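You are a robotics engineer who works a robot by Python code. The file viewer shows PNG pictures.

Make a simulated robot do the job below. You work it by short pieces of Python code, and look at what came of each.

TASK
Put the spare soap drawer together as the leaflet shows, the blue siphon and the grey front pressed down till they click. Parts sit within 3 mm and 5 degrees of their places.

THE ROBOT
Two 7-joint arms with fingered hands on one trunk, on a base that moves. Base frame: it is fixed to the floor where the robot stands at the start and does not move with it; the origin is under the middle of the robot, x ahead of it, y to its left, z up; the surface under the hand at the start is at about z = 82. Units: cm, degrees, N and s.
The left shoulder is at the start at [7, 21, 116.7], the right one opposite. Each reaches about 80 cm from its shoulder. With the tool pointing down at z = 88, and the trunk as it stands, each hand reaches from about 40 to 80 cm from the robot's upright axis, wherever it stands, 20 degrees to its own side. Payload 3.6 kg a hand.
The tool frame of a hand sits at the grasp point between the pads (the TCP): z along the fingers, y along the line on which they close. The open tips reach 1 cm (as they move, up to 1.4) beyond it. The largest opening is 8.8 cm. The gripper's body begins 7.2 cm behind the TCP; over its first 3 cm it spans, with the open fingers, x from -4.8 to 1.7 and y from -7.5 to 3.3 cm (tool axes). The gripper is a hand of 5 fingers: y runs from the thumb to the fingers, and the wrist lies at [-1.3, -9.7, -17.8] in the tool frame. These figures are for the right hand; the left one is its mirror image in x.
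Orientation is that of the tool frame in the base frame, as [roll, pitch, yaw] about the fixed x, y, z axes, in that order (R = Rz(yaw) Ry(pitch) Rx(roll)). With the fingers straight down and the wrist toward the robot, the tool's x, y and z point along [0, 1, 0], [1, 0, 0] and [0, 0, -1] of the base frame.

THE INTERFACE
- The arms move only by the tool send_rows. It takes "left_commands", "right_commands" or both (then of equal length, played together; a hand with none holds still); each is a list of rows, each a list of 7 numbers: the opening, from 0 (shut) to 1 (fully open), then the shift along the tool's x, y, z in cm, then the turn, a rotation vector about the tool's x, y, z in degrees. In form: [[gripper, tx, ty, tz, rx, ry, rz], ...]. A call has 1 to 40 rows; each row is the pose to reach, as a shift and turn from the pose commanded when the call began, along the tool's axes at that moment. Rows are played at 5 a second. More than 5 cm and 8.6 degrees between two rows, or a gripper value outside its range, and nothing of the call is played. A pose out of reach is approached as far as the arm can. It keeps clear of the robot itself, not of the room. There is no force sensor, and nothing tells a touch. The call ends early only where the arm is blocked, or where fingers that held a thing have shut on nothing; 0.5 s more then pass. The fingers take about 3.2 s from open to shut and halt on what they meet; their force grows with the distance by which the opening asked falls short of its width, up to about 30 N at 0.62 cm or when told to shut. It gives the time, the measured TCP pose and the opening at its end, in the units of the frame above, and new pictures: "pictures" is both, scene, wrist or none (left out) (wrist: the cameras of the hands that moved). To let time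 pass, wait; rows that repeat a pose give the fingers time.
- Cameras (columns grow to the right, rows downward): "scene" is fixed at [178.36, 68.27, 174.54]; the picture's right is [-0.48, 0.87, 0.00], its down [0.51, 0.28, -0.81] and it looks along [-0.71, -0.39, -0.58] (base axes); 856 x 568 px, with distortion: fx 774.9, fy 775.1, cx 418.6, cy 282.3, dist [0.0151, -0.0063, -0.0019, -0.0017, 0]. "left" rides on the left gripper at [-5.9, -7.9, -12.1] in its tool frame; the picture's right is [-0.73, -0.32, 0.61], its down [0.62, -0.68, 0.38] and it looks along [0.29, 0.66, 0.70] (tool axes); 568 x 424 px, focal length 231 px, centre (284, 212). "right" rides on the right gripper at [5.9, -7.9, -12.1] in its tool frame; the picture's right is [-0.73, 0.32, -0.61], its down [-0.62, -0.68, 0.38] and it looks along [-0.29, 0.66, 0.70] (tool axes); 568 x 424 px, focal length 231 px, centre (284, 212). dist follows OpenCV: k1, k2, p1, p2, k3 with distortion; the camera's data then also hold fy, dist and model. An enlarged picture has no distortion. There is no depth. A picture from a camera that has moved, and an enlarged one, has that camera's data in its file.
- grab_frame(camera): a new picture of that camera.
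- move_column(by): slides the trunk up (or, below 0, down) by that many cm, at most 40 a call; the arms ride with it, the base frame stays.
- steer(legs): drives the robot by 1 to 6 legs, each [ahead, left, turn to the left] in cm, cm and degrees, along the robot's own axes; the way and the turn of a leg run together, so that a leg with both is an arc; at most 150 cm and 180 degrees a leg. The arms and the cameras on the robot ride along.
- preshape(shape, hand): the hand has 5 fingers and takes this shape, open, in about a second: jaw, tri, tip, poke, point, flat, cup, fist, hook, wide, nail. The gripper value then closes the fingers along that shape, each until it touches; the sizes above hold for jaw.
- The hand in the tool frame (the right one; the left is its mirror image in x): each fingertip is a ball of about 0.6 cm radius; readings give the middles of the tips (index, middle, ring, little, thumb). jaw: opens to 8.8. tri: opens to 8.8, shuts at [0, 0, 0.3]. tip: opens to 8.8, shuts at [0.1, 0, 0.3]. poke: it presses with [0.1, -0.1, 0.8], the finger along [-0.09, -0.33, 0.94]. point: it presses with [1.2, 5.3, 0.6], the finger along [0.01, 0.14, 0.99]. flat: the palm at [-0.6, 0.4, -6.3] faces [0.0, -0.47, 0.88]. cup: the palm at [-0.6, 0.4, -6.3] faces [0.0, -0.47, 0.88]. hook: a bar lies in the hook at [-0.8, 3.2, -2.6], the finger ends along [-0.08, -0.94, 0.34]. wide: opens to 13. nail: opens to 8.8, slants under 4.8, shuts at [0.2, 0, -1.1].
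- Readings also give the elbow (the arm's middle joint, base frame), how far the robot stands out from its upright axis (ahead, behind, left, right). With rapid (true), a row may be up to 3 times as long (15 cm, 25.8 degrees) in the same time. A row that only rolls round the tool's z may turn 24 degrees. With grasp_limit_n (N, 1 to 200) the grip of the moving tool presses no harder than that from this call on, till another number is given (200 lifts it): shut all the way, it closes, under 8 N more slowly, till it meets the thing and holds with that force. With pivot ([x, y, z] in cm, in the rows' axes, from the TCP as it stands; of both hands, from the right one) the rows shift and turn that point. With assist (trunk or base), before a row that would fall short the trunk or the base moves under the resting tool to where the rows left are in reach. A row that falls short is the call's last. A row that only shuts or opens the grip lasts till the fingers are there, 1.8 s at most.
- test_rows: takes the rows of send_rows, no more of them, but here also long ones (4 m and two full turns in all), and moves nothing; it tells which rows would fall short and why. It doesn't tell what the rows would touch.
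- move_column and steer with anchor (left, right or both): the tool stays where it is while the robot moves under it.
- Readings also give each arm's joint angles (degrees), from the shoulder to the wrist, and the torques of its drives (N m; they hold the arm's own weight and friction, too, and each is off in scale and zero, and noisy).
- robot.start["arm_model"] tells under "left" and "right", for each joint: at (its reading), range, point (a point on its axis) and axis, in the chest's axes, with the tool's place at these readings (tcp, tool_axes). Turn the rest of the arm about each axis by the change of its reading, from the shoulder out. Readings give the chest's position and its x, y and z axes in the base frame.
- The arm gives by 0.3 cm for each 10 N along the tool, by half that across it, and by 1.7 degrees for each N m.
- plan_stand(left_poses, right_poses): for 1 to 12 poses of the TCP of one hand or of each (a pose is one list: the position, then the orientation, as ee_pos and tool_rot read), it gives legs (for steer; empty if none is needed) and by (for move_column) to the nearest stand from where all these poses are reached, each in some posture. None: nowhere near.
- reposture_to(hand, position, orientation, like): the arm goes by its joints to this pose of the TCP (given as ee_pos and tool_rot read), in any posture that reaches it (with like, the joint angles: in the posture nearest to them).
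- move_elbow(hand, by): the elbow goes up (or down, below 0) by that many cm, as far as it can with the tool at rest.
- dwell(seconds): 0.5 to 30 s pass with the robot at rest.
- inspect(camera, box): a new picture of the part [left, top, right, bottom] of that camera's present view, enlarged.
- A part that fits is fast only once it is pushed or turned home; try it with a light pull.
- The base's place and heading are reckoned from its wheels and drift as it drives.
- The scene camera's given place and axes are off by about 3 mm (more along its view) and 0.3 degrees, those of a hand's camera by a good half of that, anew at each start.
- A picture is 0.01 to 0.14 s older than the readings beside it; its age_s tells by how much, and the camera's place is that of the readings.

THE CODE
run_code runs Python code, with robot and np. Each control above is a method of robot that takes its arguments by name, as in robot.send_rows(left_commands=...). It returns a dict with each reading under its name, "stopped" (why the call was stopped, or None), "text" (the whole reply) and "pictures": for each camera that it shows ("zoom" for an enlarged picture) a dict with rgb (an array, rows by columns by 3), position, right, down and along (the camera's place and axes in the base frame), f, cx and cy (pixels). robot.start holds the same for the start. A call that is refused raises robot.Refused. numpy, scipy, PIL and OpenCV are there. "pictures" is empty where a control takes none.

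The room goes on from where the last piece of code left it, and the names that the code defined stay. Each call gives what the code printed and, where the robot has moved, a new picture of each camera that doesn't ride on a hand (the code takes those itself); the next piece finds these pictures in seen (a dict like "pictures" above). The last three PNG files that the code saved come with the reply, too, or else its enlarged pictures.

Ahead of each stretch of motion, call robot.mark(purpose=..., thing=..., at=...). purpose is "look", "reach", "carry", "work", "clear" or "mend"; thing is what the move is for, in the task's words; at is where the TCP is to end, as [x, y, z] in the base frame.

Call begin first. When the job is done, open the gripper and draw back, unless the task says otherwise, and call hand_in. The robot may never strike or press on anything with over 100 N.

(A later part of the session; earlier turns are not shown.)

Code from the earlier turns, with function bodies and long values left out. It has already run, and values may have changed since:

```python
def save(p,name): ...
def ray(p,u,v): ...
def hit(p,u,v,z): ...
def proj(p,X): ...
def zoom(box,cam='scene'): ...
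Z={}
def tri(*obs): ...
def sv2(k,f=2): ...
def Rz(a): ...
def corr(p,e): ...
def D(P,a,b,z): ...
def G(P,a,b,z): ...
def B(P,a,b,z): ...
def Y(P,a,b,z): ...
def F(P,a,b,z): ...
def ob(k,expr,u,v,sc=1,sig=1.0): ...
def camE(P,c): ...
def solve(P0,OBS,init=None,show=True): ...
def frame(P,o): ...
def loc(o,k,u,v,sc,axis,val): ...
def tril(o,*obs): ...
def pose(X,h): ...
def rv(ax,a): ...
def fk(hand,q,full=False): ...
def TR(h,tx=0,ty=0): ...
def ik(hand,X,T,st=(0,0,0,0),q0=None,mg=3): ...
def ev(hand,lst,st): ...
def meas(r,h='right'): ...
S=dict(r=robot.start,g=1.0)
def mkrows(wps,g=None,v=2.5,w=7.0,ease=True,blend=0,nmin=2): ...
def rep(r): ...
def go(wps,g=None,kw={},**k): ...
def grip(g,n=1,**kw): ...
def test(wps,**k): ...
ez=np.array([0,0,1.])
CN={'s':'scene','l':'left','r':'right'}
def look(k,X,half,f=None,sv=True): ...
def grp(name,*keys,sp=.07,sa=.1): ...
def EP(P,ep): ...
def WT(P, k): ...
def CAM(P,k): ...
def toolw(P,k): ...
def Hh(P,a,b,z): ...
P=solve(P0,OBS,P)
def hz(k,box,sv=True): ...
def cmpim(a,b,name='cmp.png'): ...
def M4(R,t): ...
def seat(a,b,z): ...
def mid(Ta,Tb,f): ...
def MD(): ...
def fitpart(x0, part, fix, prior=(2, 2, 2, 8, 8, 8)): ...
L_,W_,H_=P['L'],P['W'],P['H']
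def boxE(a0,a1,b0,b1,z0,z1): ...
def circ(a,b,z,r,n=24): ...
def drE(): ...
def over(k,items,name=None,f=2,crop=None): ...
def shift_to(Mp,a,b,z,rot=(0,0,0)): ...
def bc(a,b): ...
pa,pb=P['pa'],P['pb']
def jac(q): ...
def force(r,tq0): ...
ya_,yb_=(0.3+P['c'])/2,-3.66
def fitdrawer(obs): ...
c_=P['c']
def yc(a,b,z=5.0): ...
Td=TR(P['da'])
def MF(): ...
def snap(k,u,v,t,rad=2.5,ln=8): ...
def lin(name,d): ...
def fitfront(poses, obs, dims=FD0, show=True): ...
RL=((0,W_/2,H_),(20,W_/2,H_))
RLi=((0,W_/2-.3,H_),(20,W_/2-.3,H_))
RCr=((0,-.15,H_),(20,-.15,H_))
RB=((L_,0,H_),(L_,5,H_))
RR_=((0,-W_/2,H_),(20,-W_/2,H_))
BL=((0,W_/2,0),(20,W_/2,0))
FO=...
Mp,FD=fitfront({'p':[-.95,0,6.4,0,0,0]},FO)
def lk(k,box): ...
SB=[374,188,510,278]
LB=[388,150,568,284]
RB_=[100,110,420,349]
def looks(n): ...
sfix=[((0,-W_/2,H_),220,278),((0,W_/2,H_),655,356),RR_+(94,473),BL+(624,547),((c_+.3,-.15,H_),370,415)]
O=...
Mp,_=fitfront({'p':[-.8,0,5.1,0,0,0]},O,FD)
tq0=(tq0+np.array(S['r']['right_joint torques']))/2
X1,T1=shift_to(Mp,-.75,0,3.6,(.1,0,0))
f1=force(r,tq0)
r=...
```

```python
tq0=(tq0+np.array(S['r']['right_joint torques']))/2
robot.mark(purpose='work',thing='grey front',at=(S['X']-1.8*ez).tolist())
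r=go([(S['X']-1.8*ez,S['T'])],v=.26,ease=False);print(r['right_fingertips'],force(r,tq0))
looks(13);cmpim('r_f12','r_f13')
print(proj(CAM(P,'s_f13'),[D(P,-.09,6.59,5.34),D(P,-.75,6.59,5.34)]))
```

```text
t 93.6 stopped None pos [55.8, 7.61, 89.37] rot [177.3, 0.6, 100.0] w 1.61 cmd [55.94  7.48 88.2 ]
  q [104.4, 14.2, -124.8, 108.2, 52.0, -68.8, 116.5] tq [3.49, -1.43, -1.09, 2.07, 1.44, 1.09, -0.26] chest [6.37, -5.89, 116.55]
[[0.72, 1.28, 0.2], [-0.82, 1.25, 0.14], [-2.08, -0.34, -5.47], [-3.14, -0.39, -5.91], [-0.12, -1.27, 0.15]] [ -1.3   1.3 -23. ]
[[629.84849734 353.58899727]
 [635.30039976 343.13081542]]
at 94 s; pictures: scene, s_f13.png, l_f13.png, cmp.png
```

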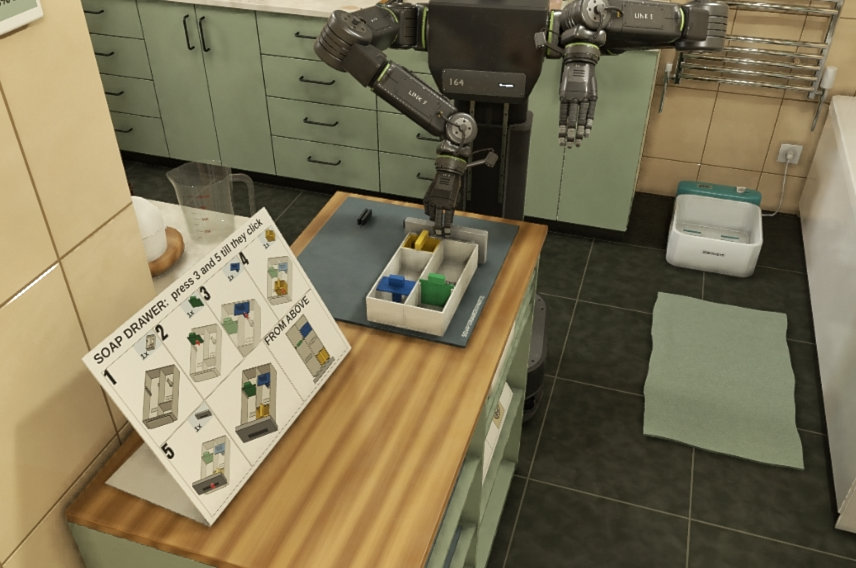

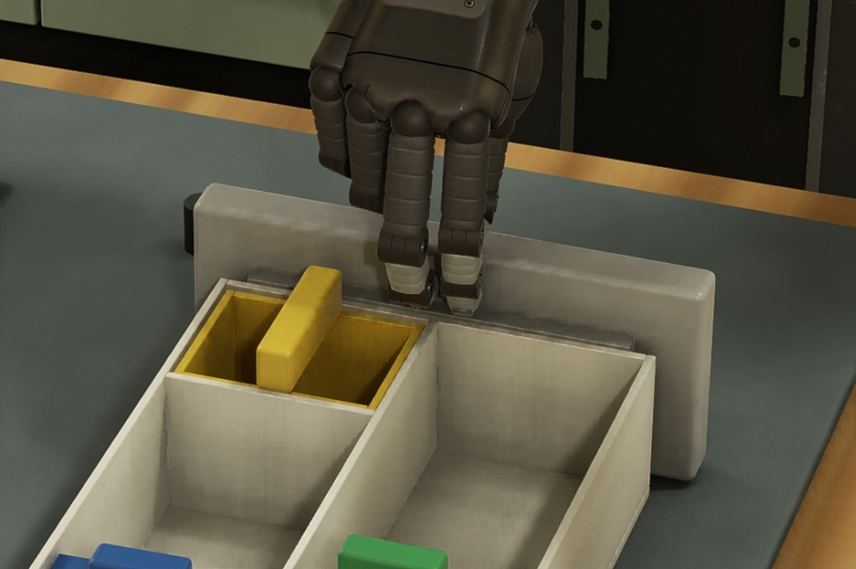

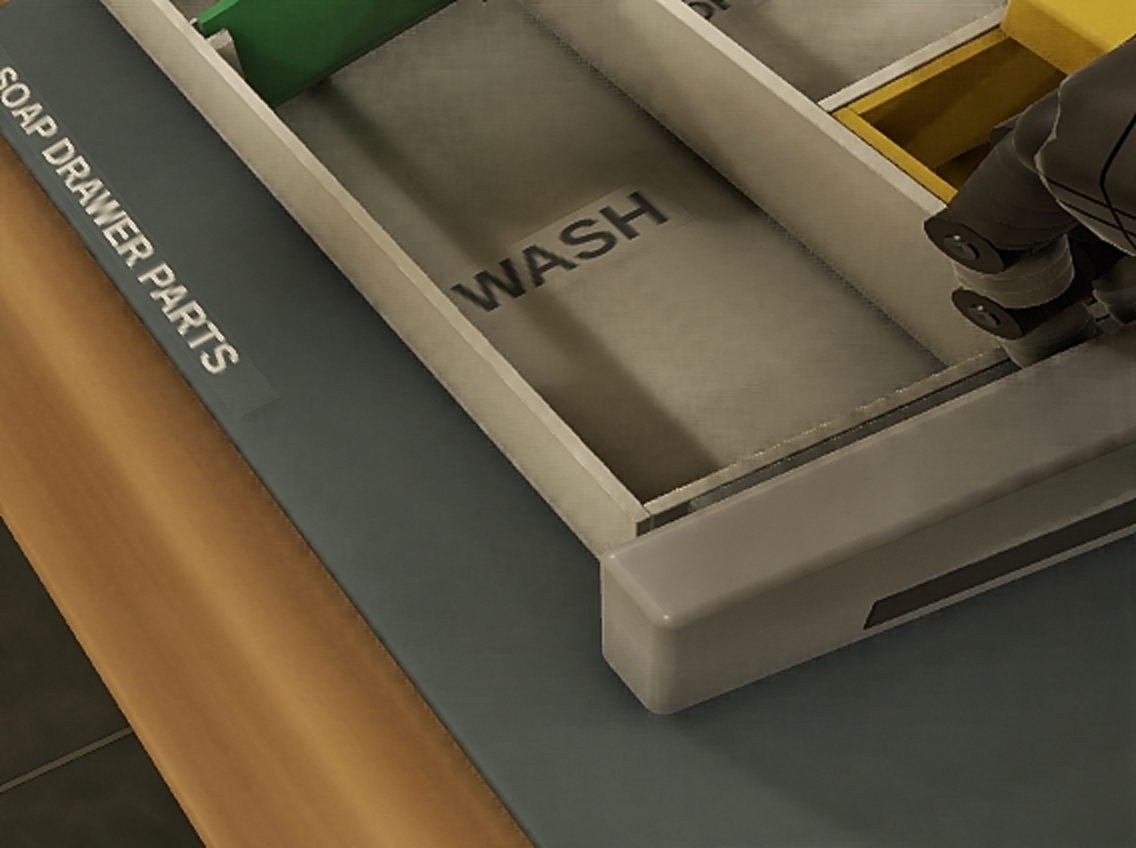

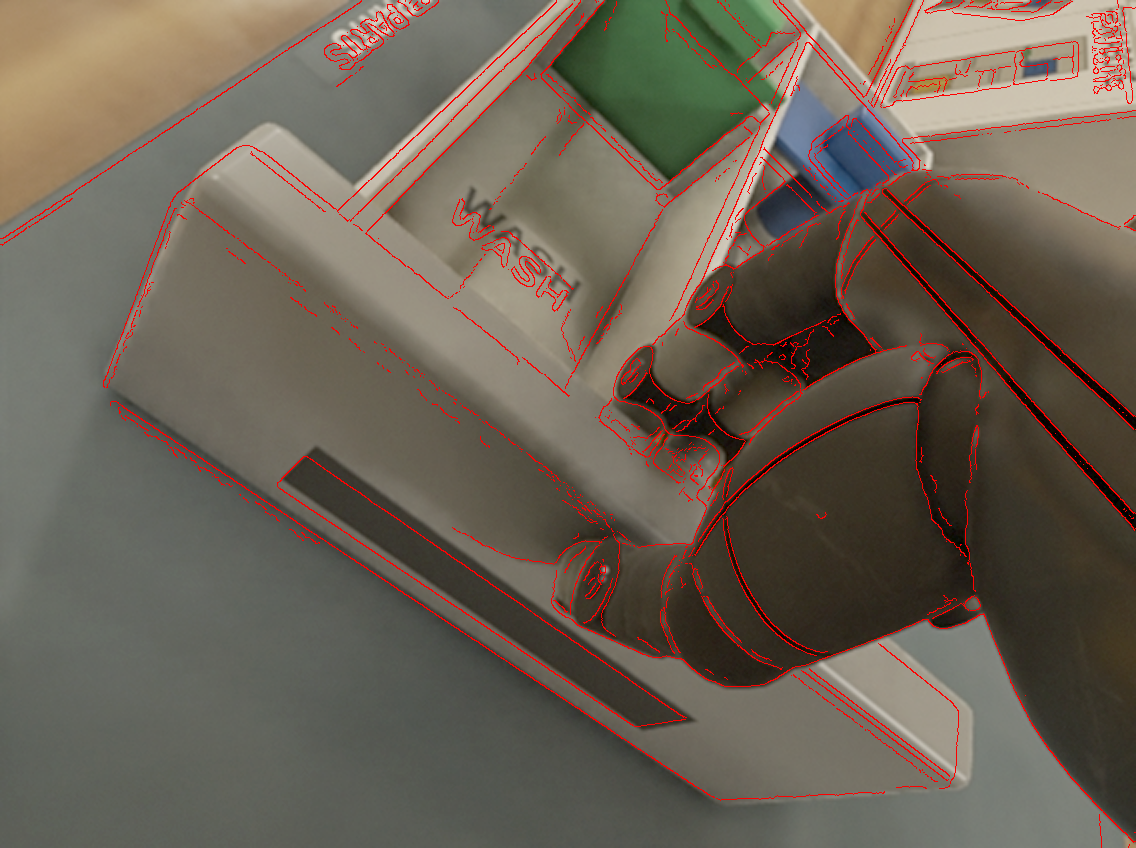

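```python
O={'s_f13':('p',[('0,cw,ch',634,339),('ot',280,192),('ot',660,260),('iR',194,250),('oL',712,380),('ib',670,478)],[((0,-W_/2,H_),221,278),((0,W_/2,H_),656,356),RR_+(94,473),BL+(624,547)]),
'l_f13':('p',[('-T-sp,sw,z2',877,601),('-T-sp,sw,z1',864,630),('it',640,539),('it',1000,377),('iL',602,610),('ob',760,680),('ob',1100,553),('Lb',624,686)],[((.3,W_/2-.3,H_),643,503),((c_+.3,-.15,H_),817,103),RLi+(480,338),BL+(497,448),BL+(197,114)]),
'r_f13':('p',[('-T-sp,sw,z2',316,446),('-T-sp,sw,z1',281,477),('-T-sp,-sw,z1',641,730),('-T-sp,-sw,z2',697,720),('it',320,159),('it',520,331),('Lt',230,142),('Rt',972,745)],[RCr+(690,237),RL+(450,93)])}
Mp,_=fitfront({'p':[-.75,0,.1,0,0,0]},O,FD)
X=S['X'].copy();X[2]=89.95
r=go([(X,S['T'])],v=.45,ease=False);print(r['right_fingertips'],force(r,tq0))
lk('s_f14',SB);cmpim('s_f13','s_f14')
```

```text
s_f13 [[0.7, -1.1], [-0.2], [0.0], [-0.1], [0.1], [-0.1]]
s_f13 [[0.6, 0.1], [-0.3, 0.6], [-0.5], [0.3]]
l_f13 [[-0.4, 0.6], [-0.0, -0.4], [-0.3], [0.1], [-0.0], [-0.1], [0.1], [0.3]]
l_f13 [[-0.0, 0.6], [-0.9, 0.4], [0.5], [0.2], [0.1]]
r_f13 [[-0.1, -0.1], [0.0, 0.9], [0.3, -0.2], [0.0, 0.2], [0.2], [-0.4], [-0.0], [0.7]]
r_f13 [[16.8], [-0.3]]
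p [-0.75 -0.03  0.21  0.05 -0.22 -0.28] sd [0.03 0.02 0.03 0.11 0.21 0.14]
{'T': (1.81, 0.02), 'w': (8.79, 0.01), 'h': (7.37, 0.02), 'r': (0.27, 0.02), 'sw': (4.98, 0.01), 'z1': (1.16, 0.03), 'z2': (3.12, 0.03), 'sp': (-0.0, 0.01), 'cw': (6.59, 0.01), 'ci': (5.2, 0.01), 'cs': (6.04, 0.03), 'ch': (5.33, 0.01), 'cu': (4.78, 0.02), 'cd': (0.66, 0.01)} drawer [-0.01  0.03 -0.04]
t 95.0 stopped None pos [55.67, 7.48, 90.07] rot [177.8, 0.8, 100.1] w 1.49 cmd [55.94  7.48 89.95]
  q [106.3, 14.4, -124.7, 109.3, 54.1, -68.7, 116.0] tq [15.56, 1.22, 5.5, -0.08, -0.5, -0.22, -0.08] chest [6.78, -5.86, 116.49]
[[0.7, 1.44, 0.27], [-0.84, 1.35, 0.33], [-2.08, -0.34, -5.47], [-3.14, -0.39, -5.91], [0.0, -1.31, 0.15]] [-2.1 -1.3  3.6]
at 95 s; pictures: scene, s_f14.png, cmp.png
```

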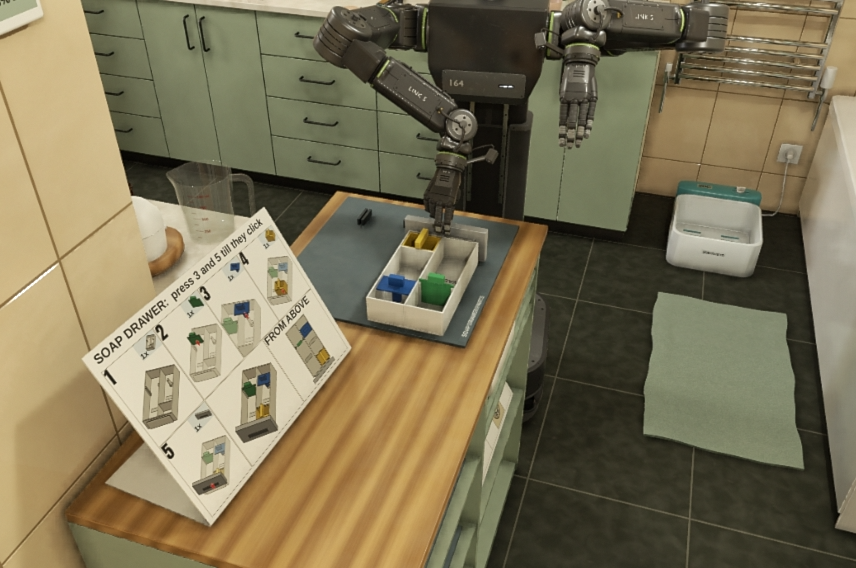

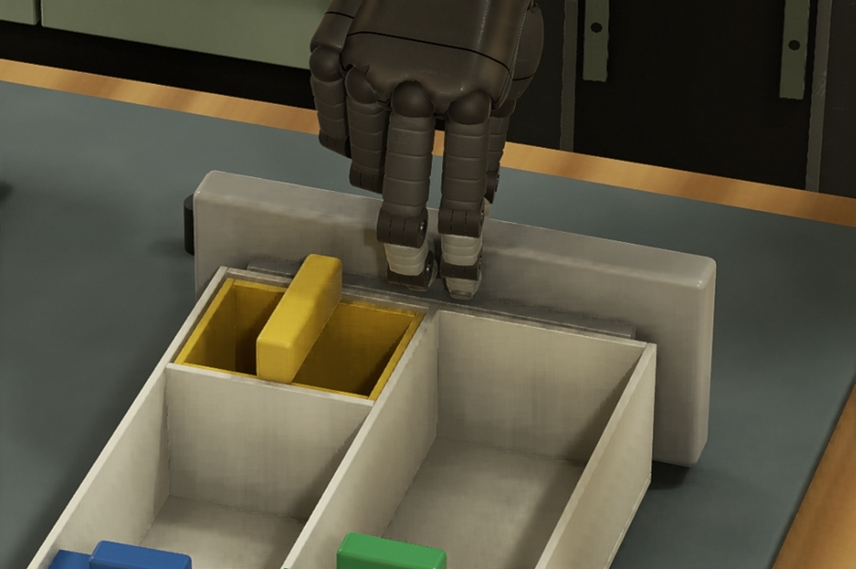

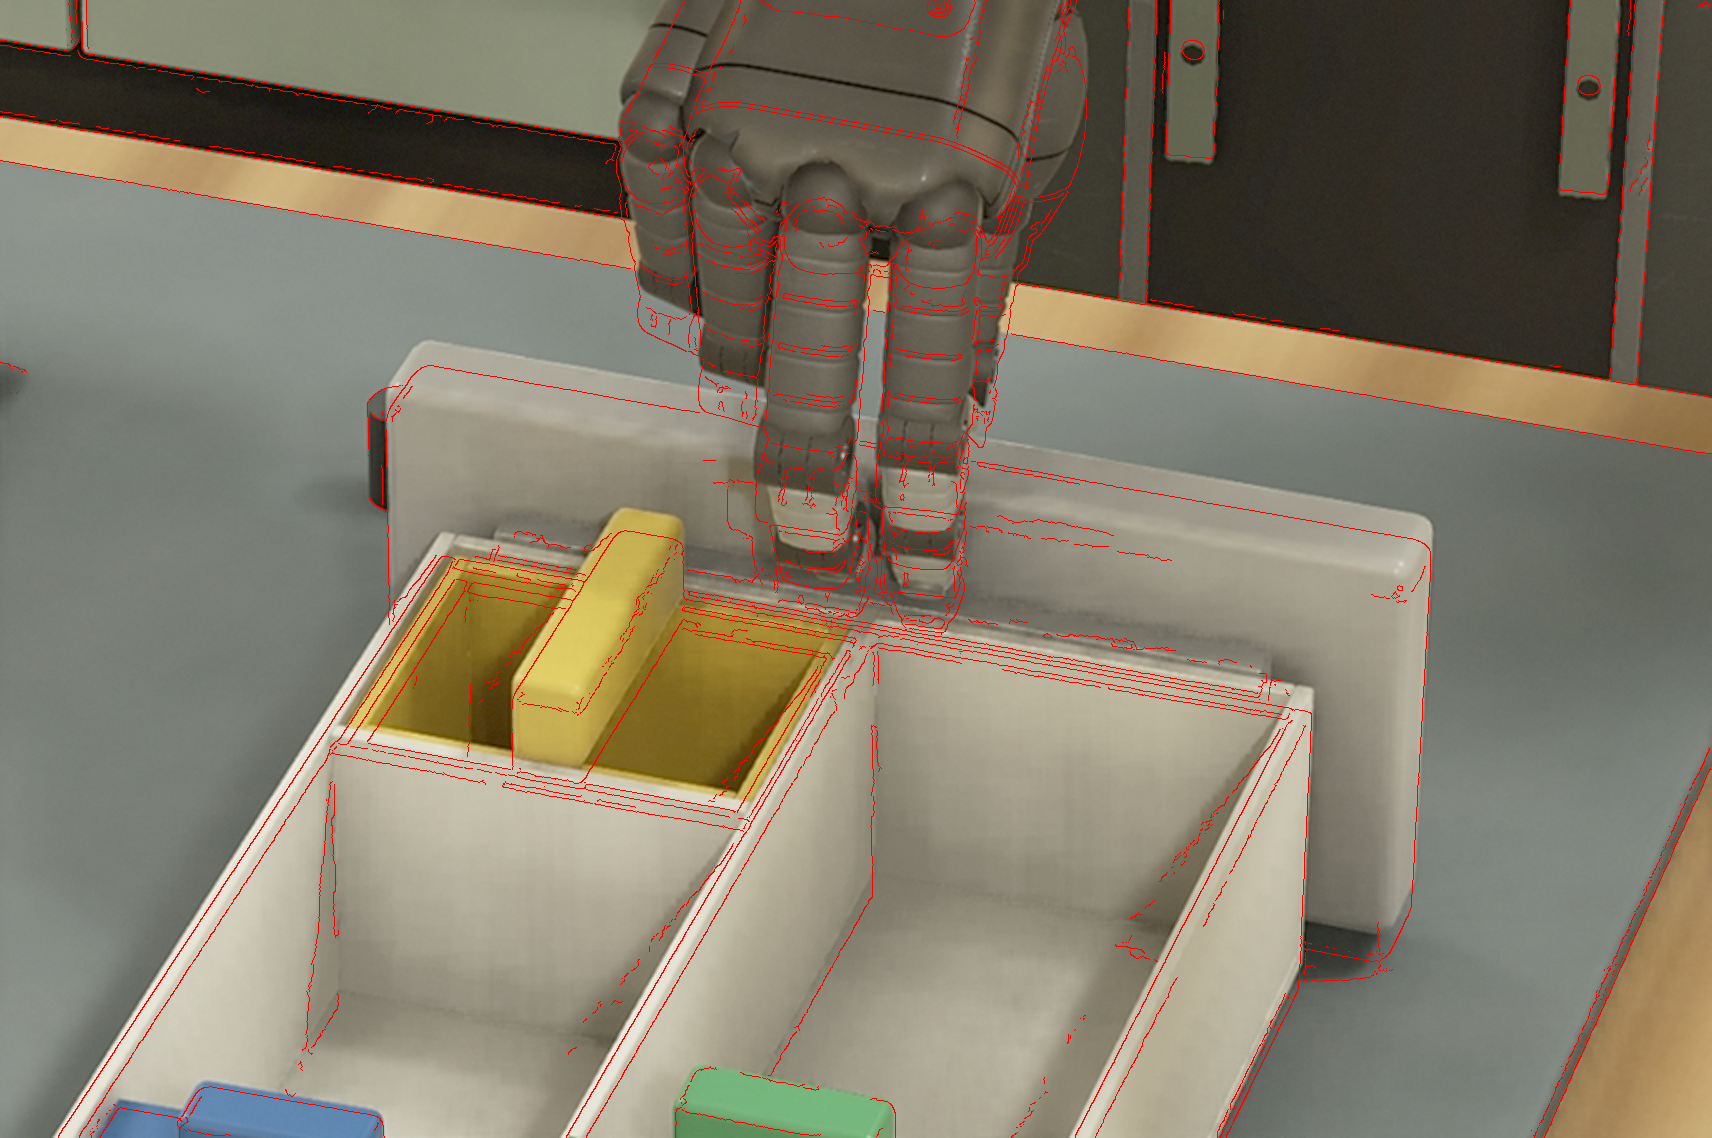

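```python
X=S['X'].copy();X[2]=89.3
r=go([(X,S['T'])],v=.3,ease=False);print(force(r,tq0))
Xo=X+np.array([-3,-6,11])
robot.mark(purpose='clear',thing='grey front',at=Xo.tolist())
grip(0.38)
r=go([(X+4.5*ez,S['T']),(Xo,Td)],g=0.8,v=1.8,blend=1)
look('s_end',D(P,10,0,4),80);look('l_end',D(P,10,0,4),130);look('r_end',D(P,6,0,4),130)
```

```text
t 95.8 stopped None pos [55.69, 7.37, 89.45] rot [177.8, 0.9, 100.1] w 1.49 cmd [55.94  7.48 89.3 ]
  q [105.4, 14.2, -125.0, 108.9, 53.3, -68.6, 116.4] tq [14.26, 1.79, 4.3, -1.07, -0.73, -0.38, -0.08] chest [6.67, -5.79, 116.53]
[ 1.7 -0.5 -0.6]
t 97.7 stopped None pos [55.73, 7.36, 89.43] rot [177.8, 0.9, 100.1] w 3.35 cmd [55.94  7.48 89.3 ]
  q [105.4, 14.2, -125.0, 108.9, 53.3, -68.6, 116.4] tq [14.12, 0.47, 4.29, -0.55, -0.44, -0.14, -0.12] chest [6.68, -5.8, 116.52]
  tips [[0.76, 2.18, 0.32], [-0.81, 2.29, 0.25], [-2.1, -0.57, -4.7], [-3.11, -0.66, -5.31], [0.03, -2.45, 0.35]]
t 100.2 stopped None pos [52.76, 1.58, 100.35] rot [179.7, 0.2, 100.3] w 7.07 cmd [ 52.94   1.48 100.3 ]
  q [123.3, 27.4, -121.1, 125.9, 67.6, -70.9, 110.2] tq [12.34, 0.32, 4.21, -0.97, -0.4, -0.16, -0.16] chest [6.76, -5.83, 116.53]
at 100 s; pictures: scene, s_end.png, l_end.png, r_end.png
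```

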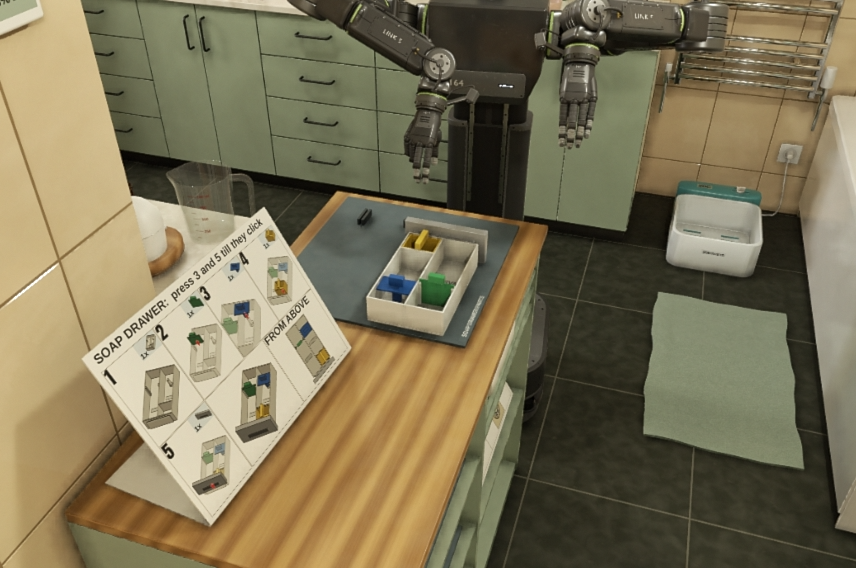

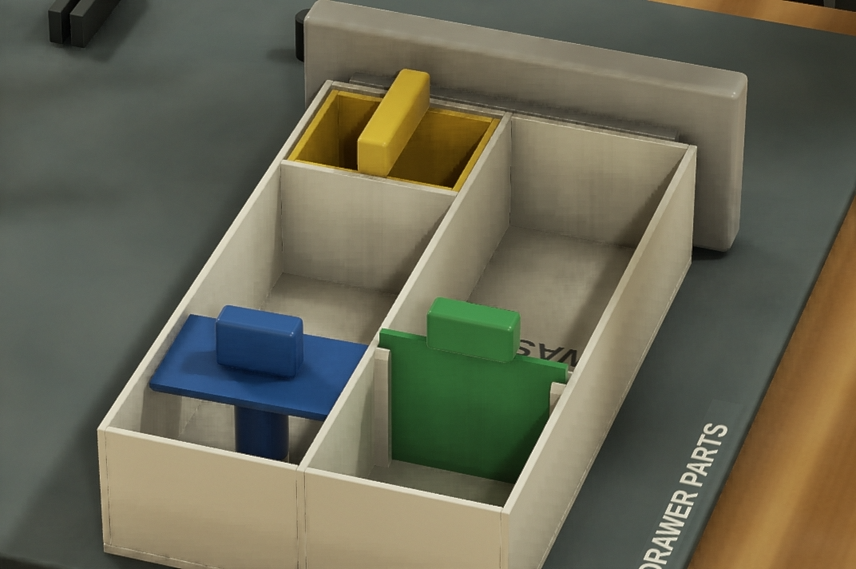

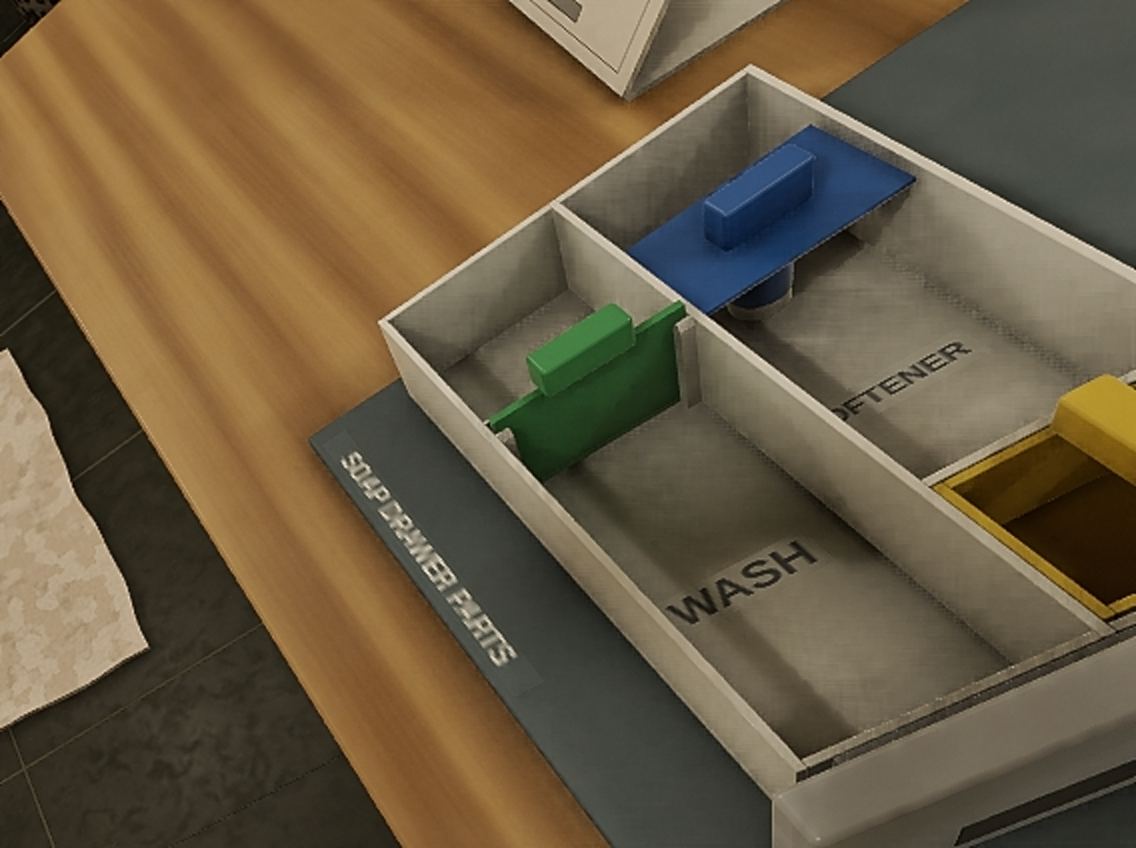

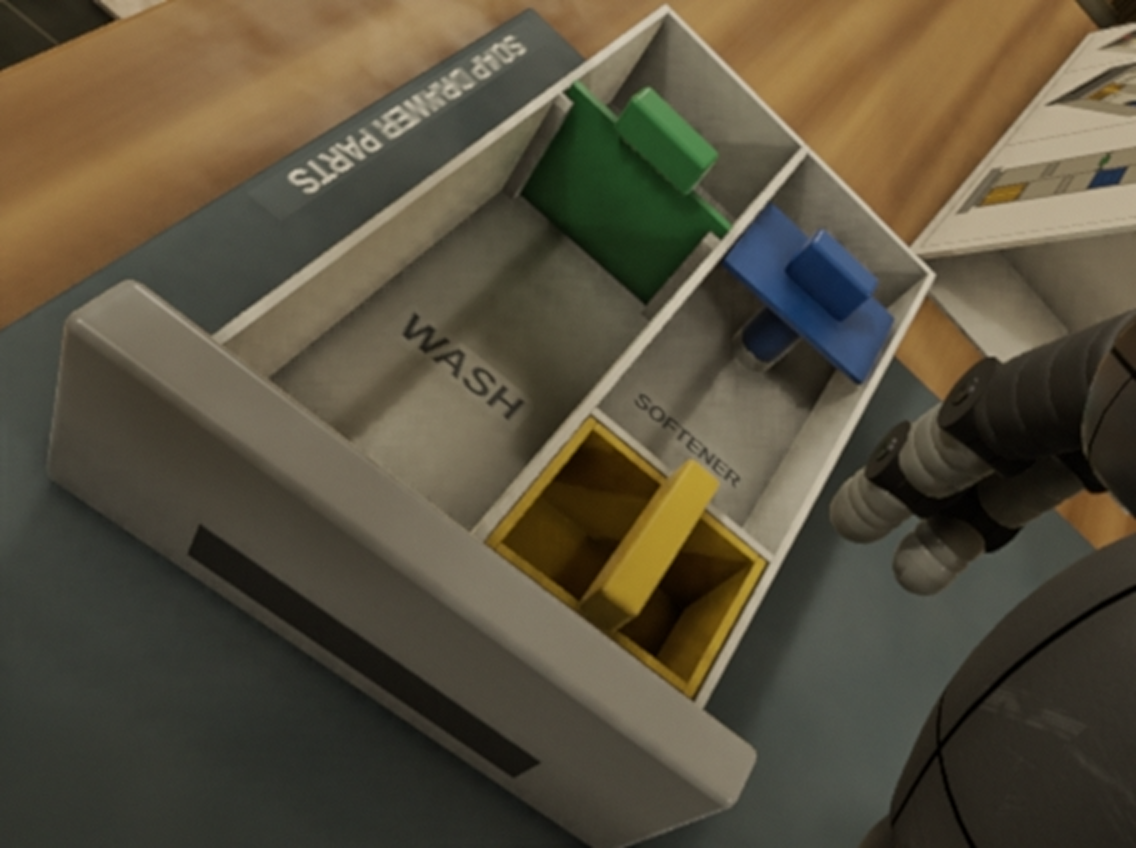

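```python
fitdrawer([('s_end',(0,-W_/2,H_),329,80),('s_end',(0,W_/2,H_),697,146),('s_end',(L_,W_/2,H_),510,513),('s_end',(L_,-W_/2,H_),97,428)])
fx={'s_end':[((0,-W_/2,H_),329,80),((L_,W_/2,H_),510,513)],'l_end':[((L_,-W_/2,H_),751,64),((L_,W_/2,H_),378,322),((.3,W_/2-.3,H_),802,760),((c_+.3,-.15,H_),921,479)],'r_end':[((L_,W_/2,H_),668,4),((L_,-W_/2,H_),936,275),((L_,-.15,H_),809,153),((c_+.3,-.15,H_),598,407)]}
print('green');fitpart([16,3.66,.4,0,0,0],{'s_end':[((.15,3.45,5.6),565,368),((-.15,-3.45,5.6),382,328)],'l_end':[((.15,3.45,5.6),487,418),((.15,-3.45,5.6),679,300),((-.15,-3,0),681,401)],'r_end':[((.15,3.45,5.6),577,81),((-.15,-3.45,5.6),726,231)]},fx)
print('blue');fitpart([pa,pb,1.2,0,0,0],{'s_end':[(bc(1,-1),148,382),(bc(-1,-1),190,315)],'l_end':[(bc(1,-1),811,125),(bc(-1,-1),916,178)],'r_end':[(bc(1,1),772,204),(bc(-1,1),726,258),(bc(-1,-1),860,380)]},fx)
print('yellow');fitpart([ya_,yb_,.4,0,0,0],{'s_end':[(yc(-1,-1),334,91),(yc(-1,1),502,119)],'l_end':[(yc(1,1),932,488),(yc(-1,1),1108,617)],'r_end':[(yc(1,1),592,416),(yc(1,-1),766,563),(yc(-1,1),487,543)]},fx);
```

```text
drawer moved [-0.14 -0.04  0.05] [-0.5 -0.5  0.4 -0.1 -1.   0.3  1.2  0.3]
green
s_end [[1.0, 1.0], [1.0, -0.0]]
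s_end [[-1.0, -1.0], [-1.0, 0.0]]
l_end [[2.0, 0.0], [0.0, -1.0], [-1.0, 1.0]]
l_end [[-0.0, 0.0], [1.0, -1.0], [-0.0, -2.0], [-0.0, 1.0]]
r_end [[0.0, -1.0], [4.0, 1.0]]
r_end [[-2.0, 1.0], [-1.0, 0.0], [2.0, -3.0], [-2.0, 1.0]]
pose [16.02  3.65  0.37  0.13 -0.41  0.01] sd [0.1  0.04 0.04 0.4  1.02 0.58]
blue
s_end [[-0.0, 1.0], [1.0, -0.0]]
s_end [[-0.0, -1.0], [-1.0, 0.0]]
l_end [[1.0, -2.0], [-1.0, 0.0]]
l_end [[0.0, 1.0], [1.0, -1.0], [-0.0, -1.0], [0.0, 1.0]]
r_end [[-1.0, -2.0], [-0.0, 1.0], [3.0, 3.0]]
r_end [[-1.0, 1.0], [-0.0, -0.0], [2.0, -3.0], [-2.0, 0.0]]
pose [18.12 -3.73  1.14 -0.64 -0.08  0.76] sd [0.08 0.07 0.06 0.98 0.88 0.62]
yellow
s_end [[-0.0, -0.0], [-0.0, -1.0]]
s_end [[0.0, -0.0], [-0.0, 1.0]]
l_end [[1.0, -1.0], [-2.0, 1.0]]
l_end [[0.0, 0.0], [1.0, -1.0], [0.0, -2.0], [1.0, 1.0]]
r_end [[-1.0, 0.0], [-0.0, -0.0], [1.0, 1.0]]
r_end [[-1.0, 1.0], [0.0, 0.0], [2.0, -3.0], [-1.0, 0.0]]
pose [ 3.15 -3.58  0.34  0.91  0.22  0.38] sd [0.07 0.06 0.05 0.53 0.81 0.33]
at 100 s; pictures: none, as the robot has not moved
```

Request:
hand_in()

```text
Handed in.
```

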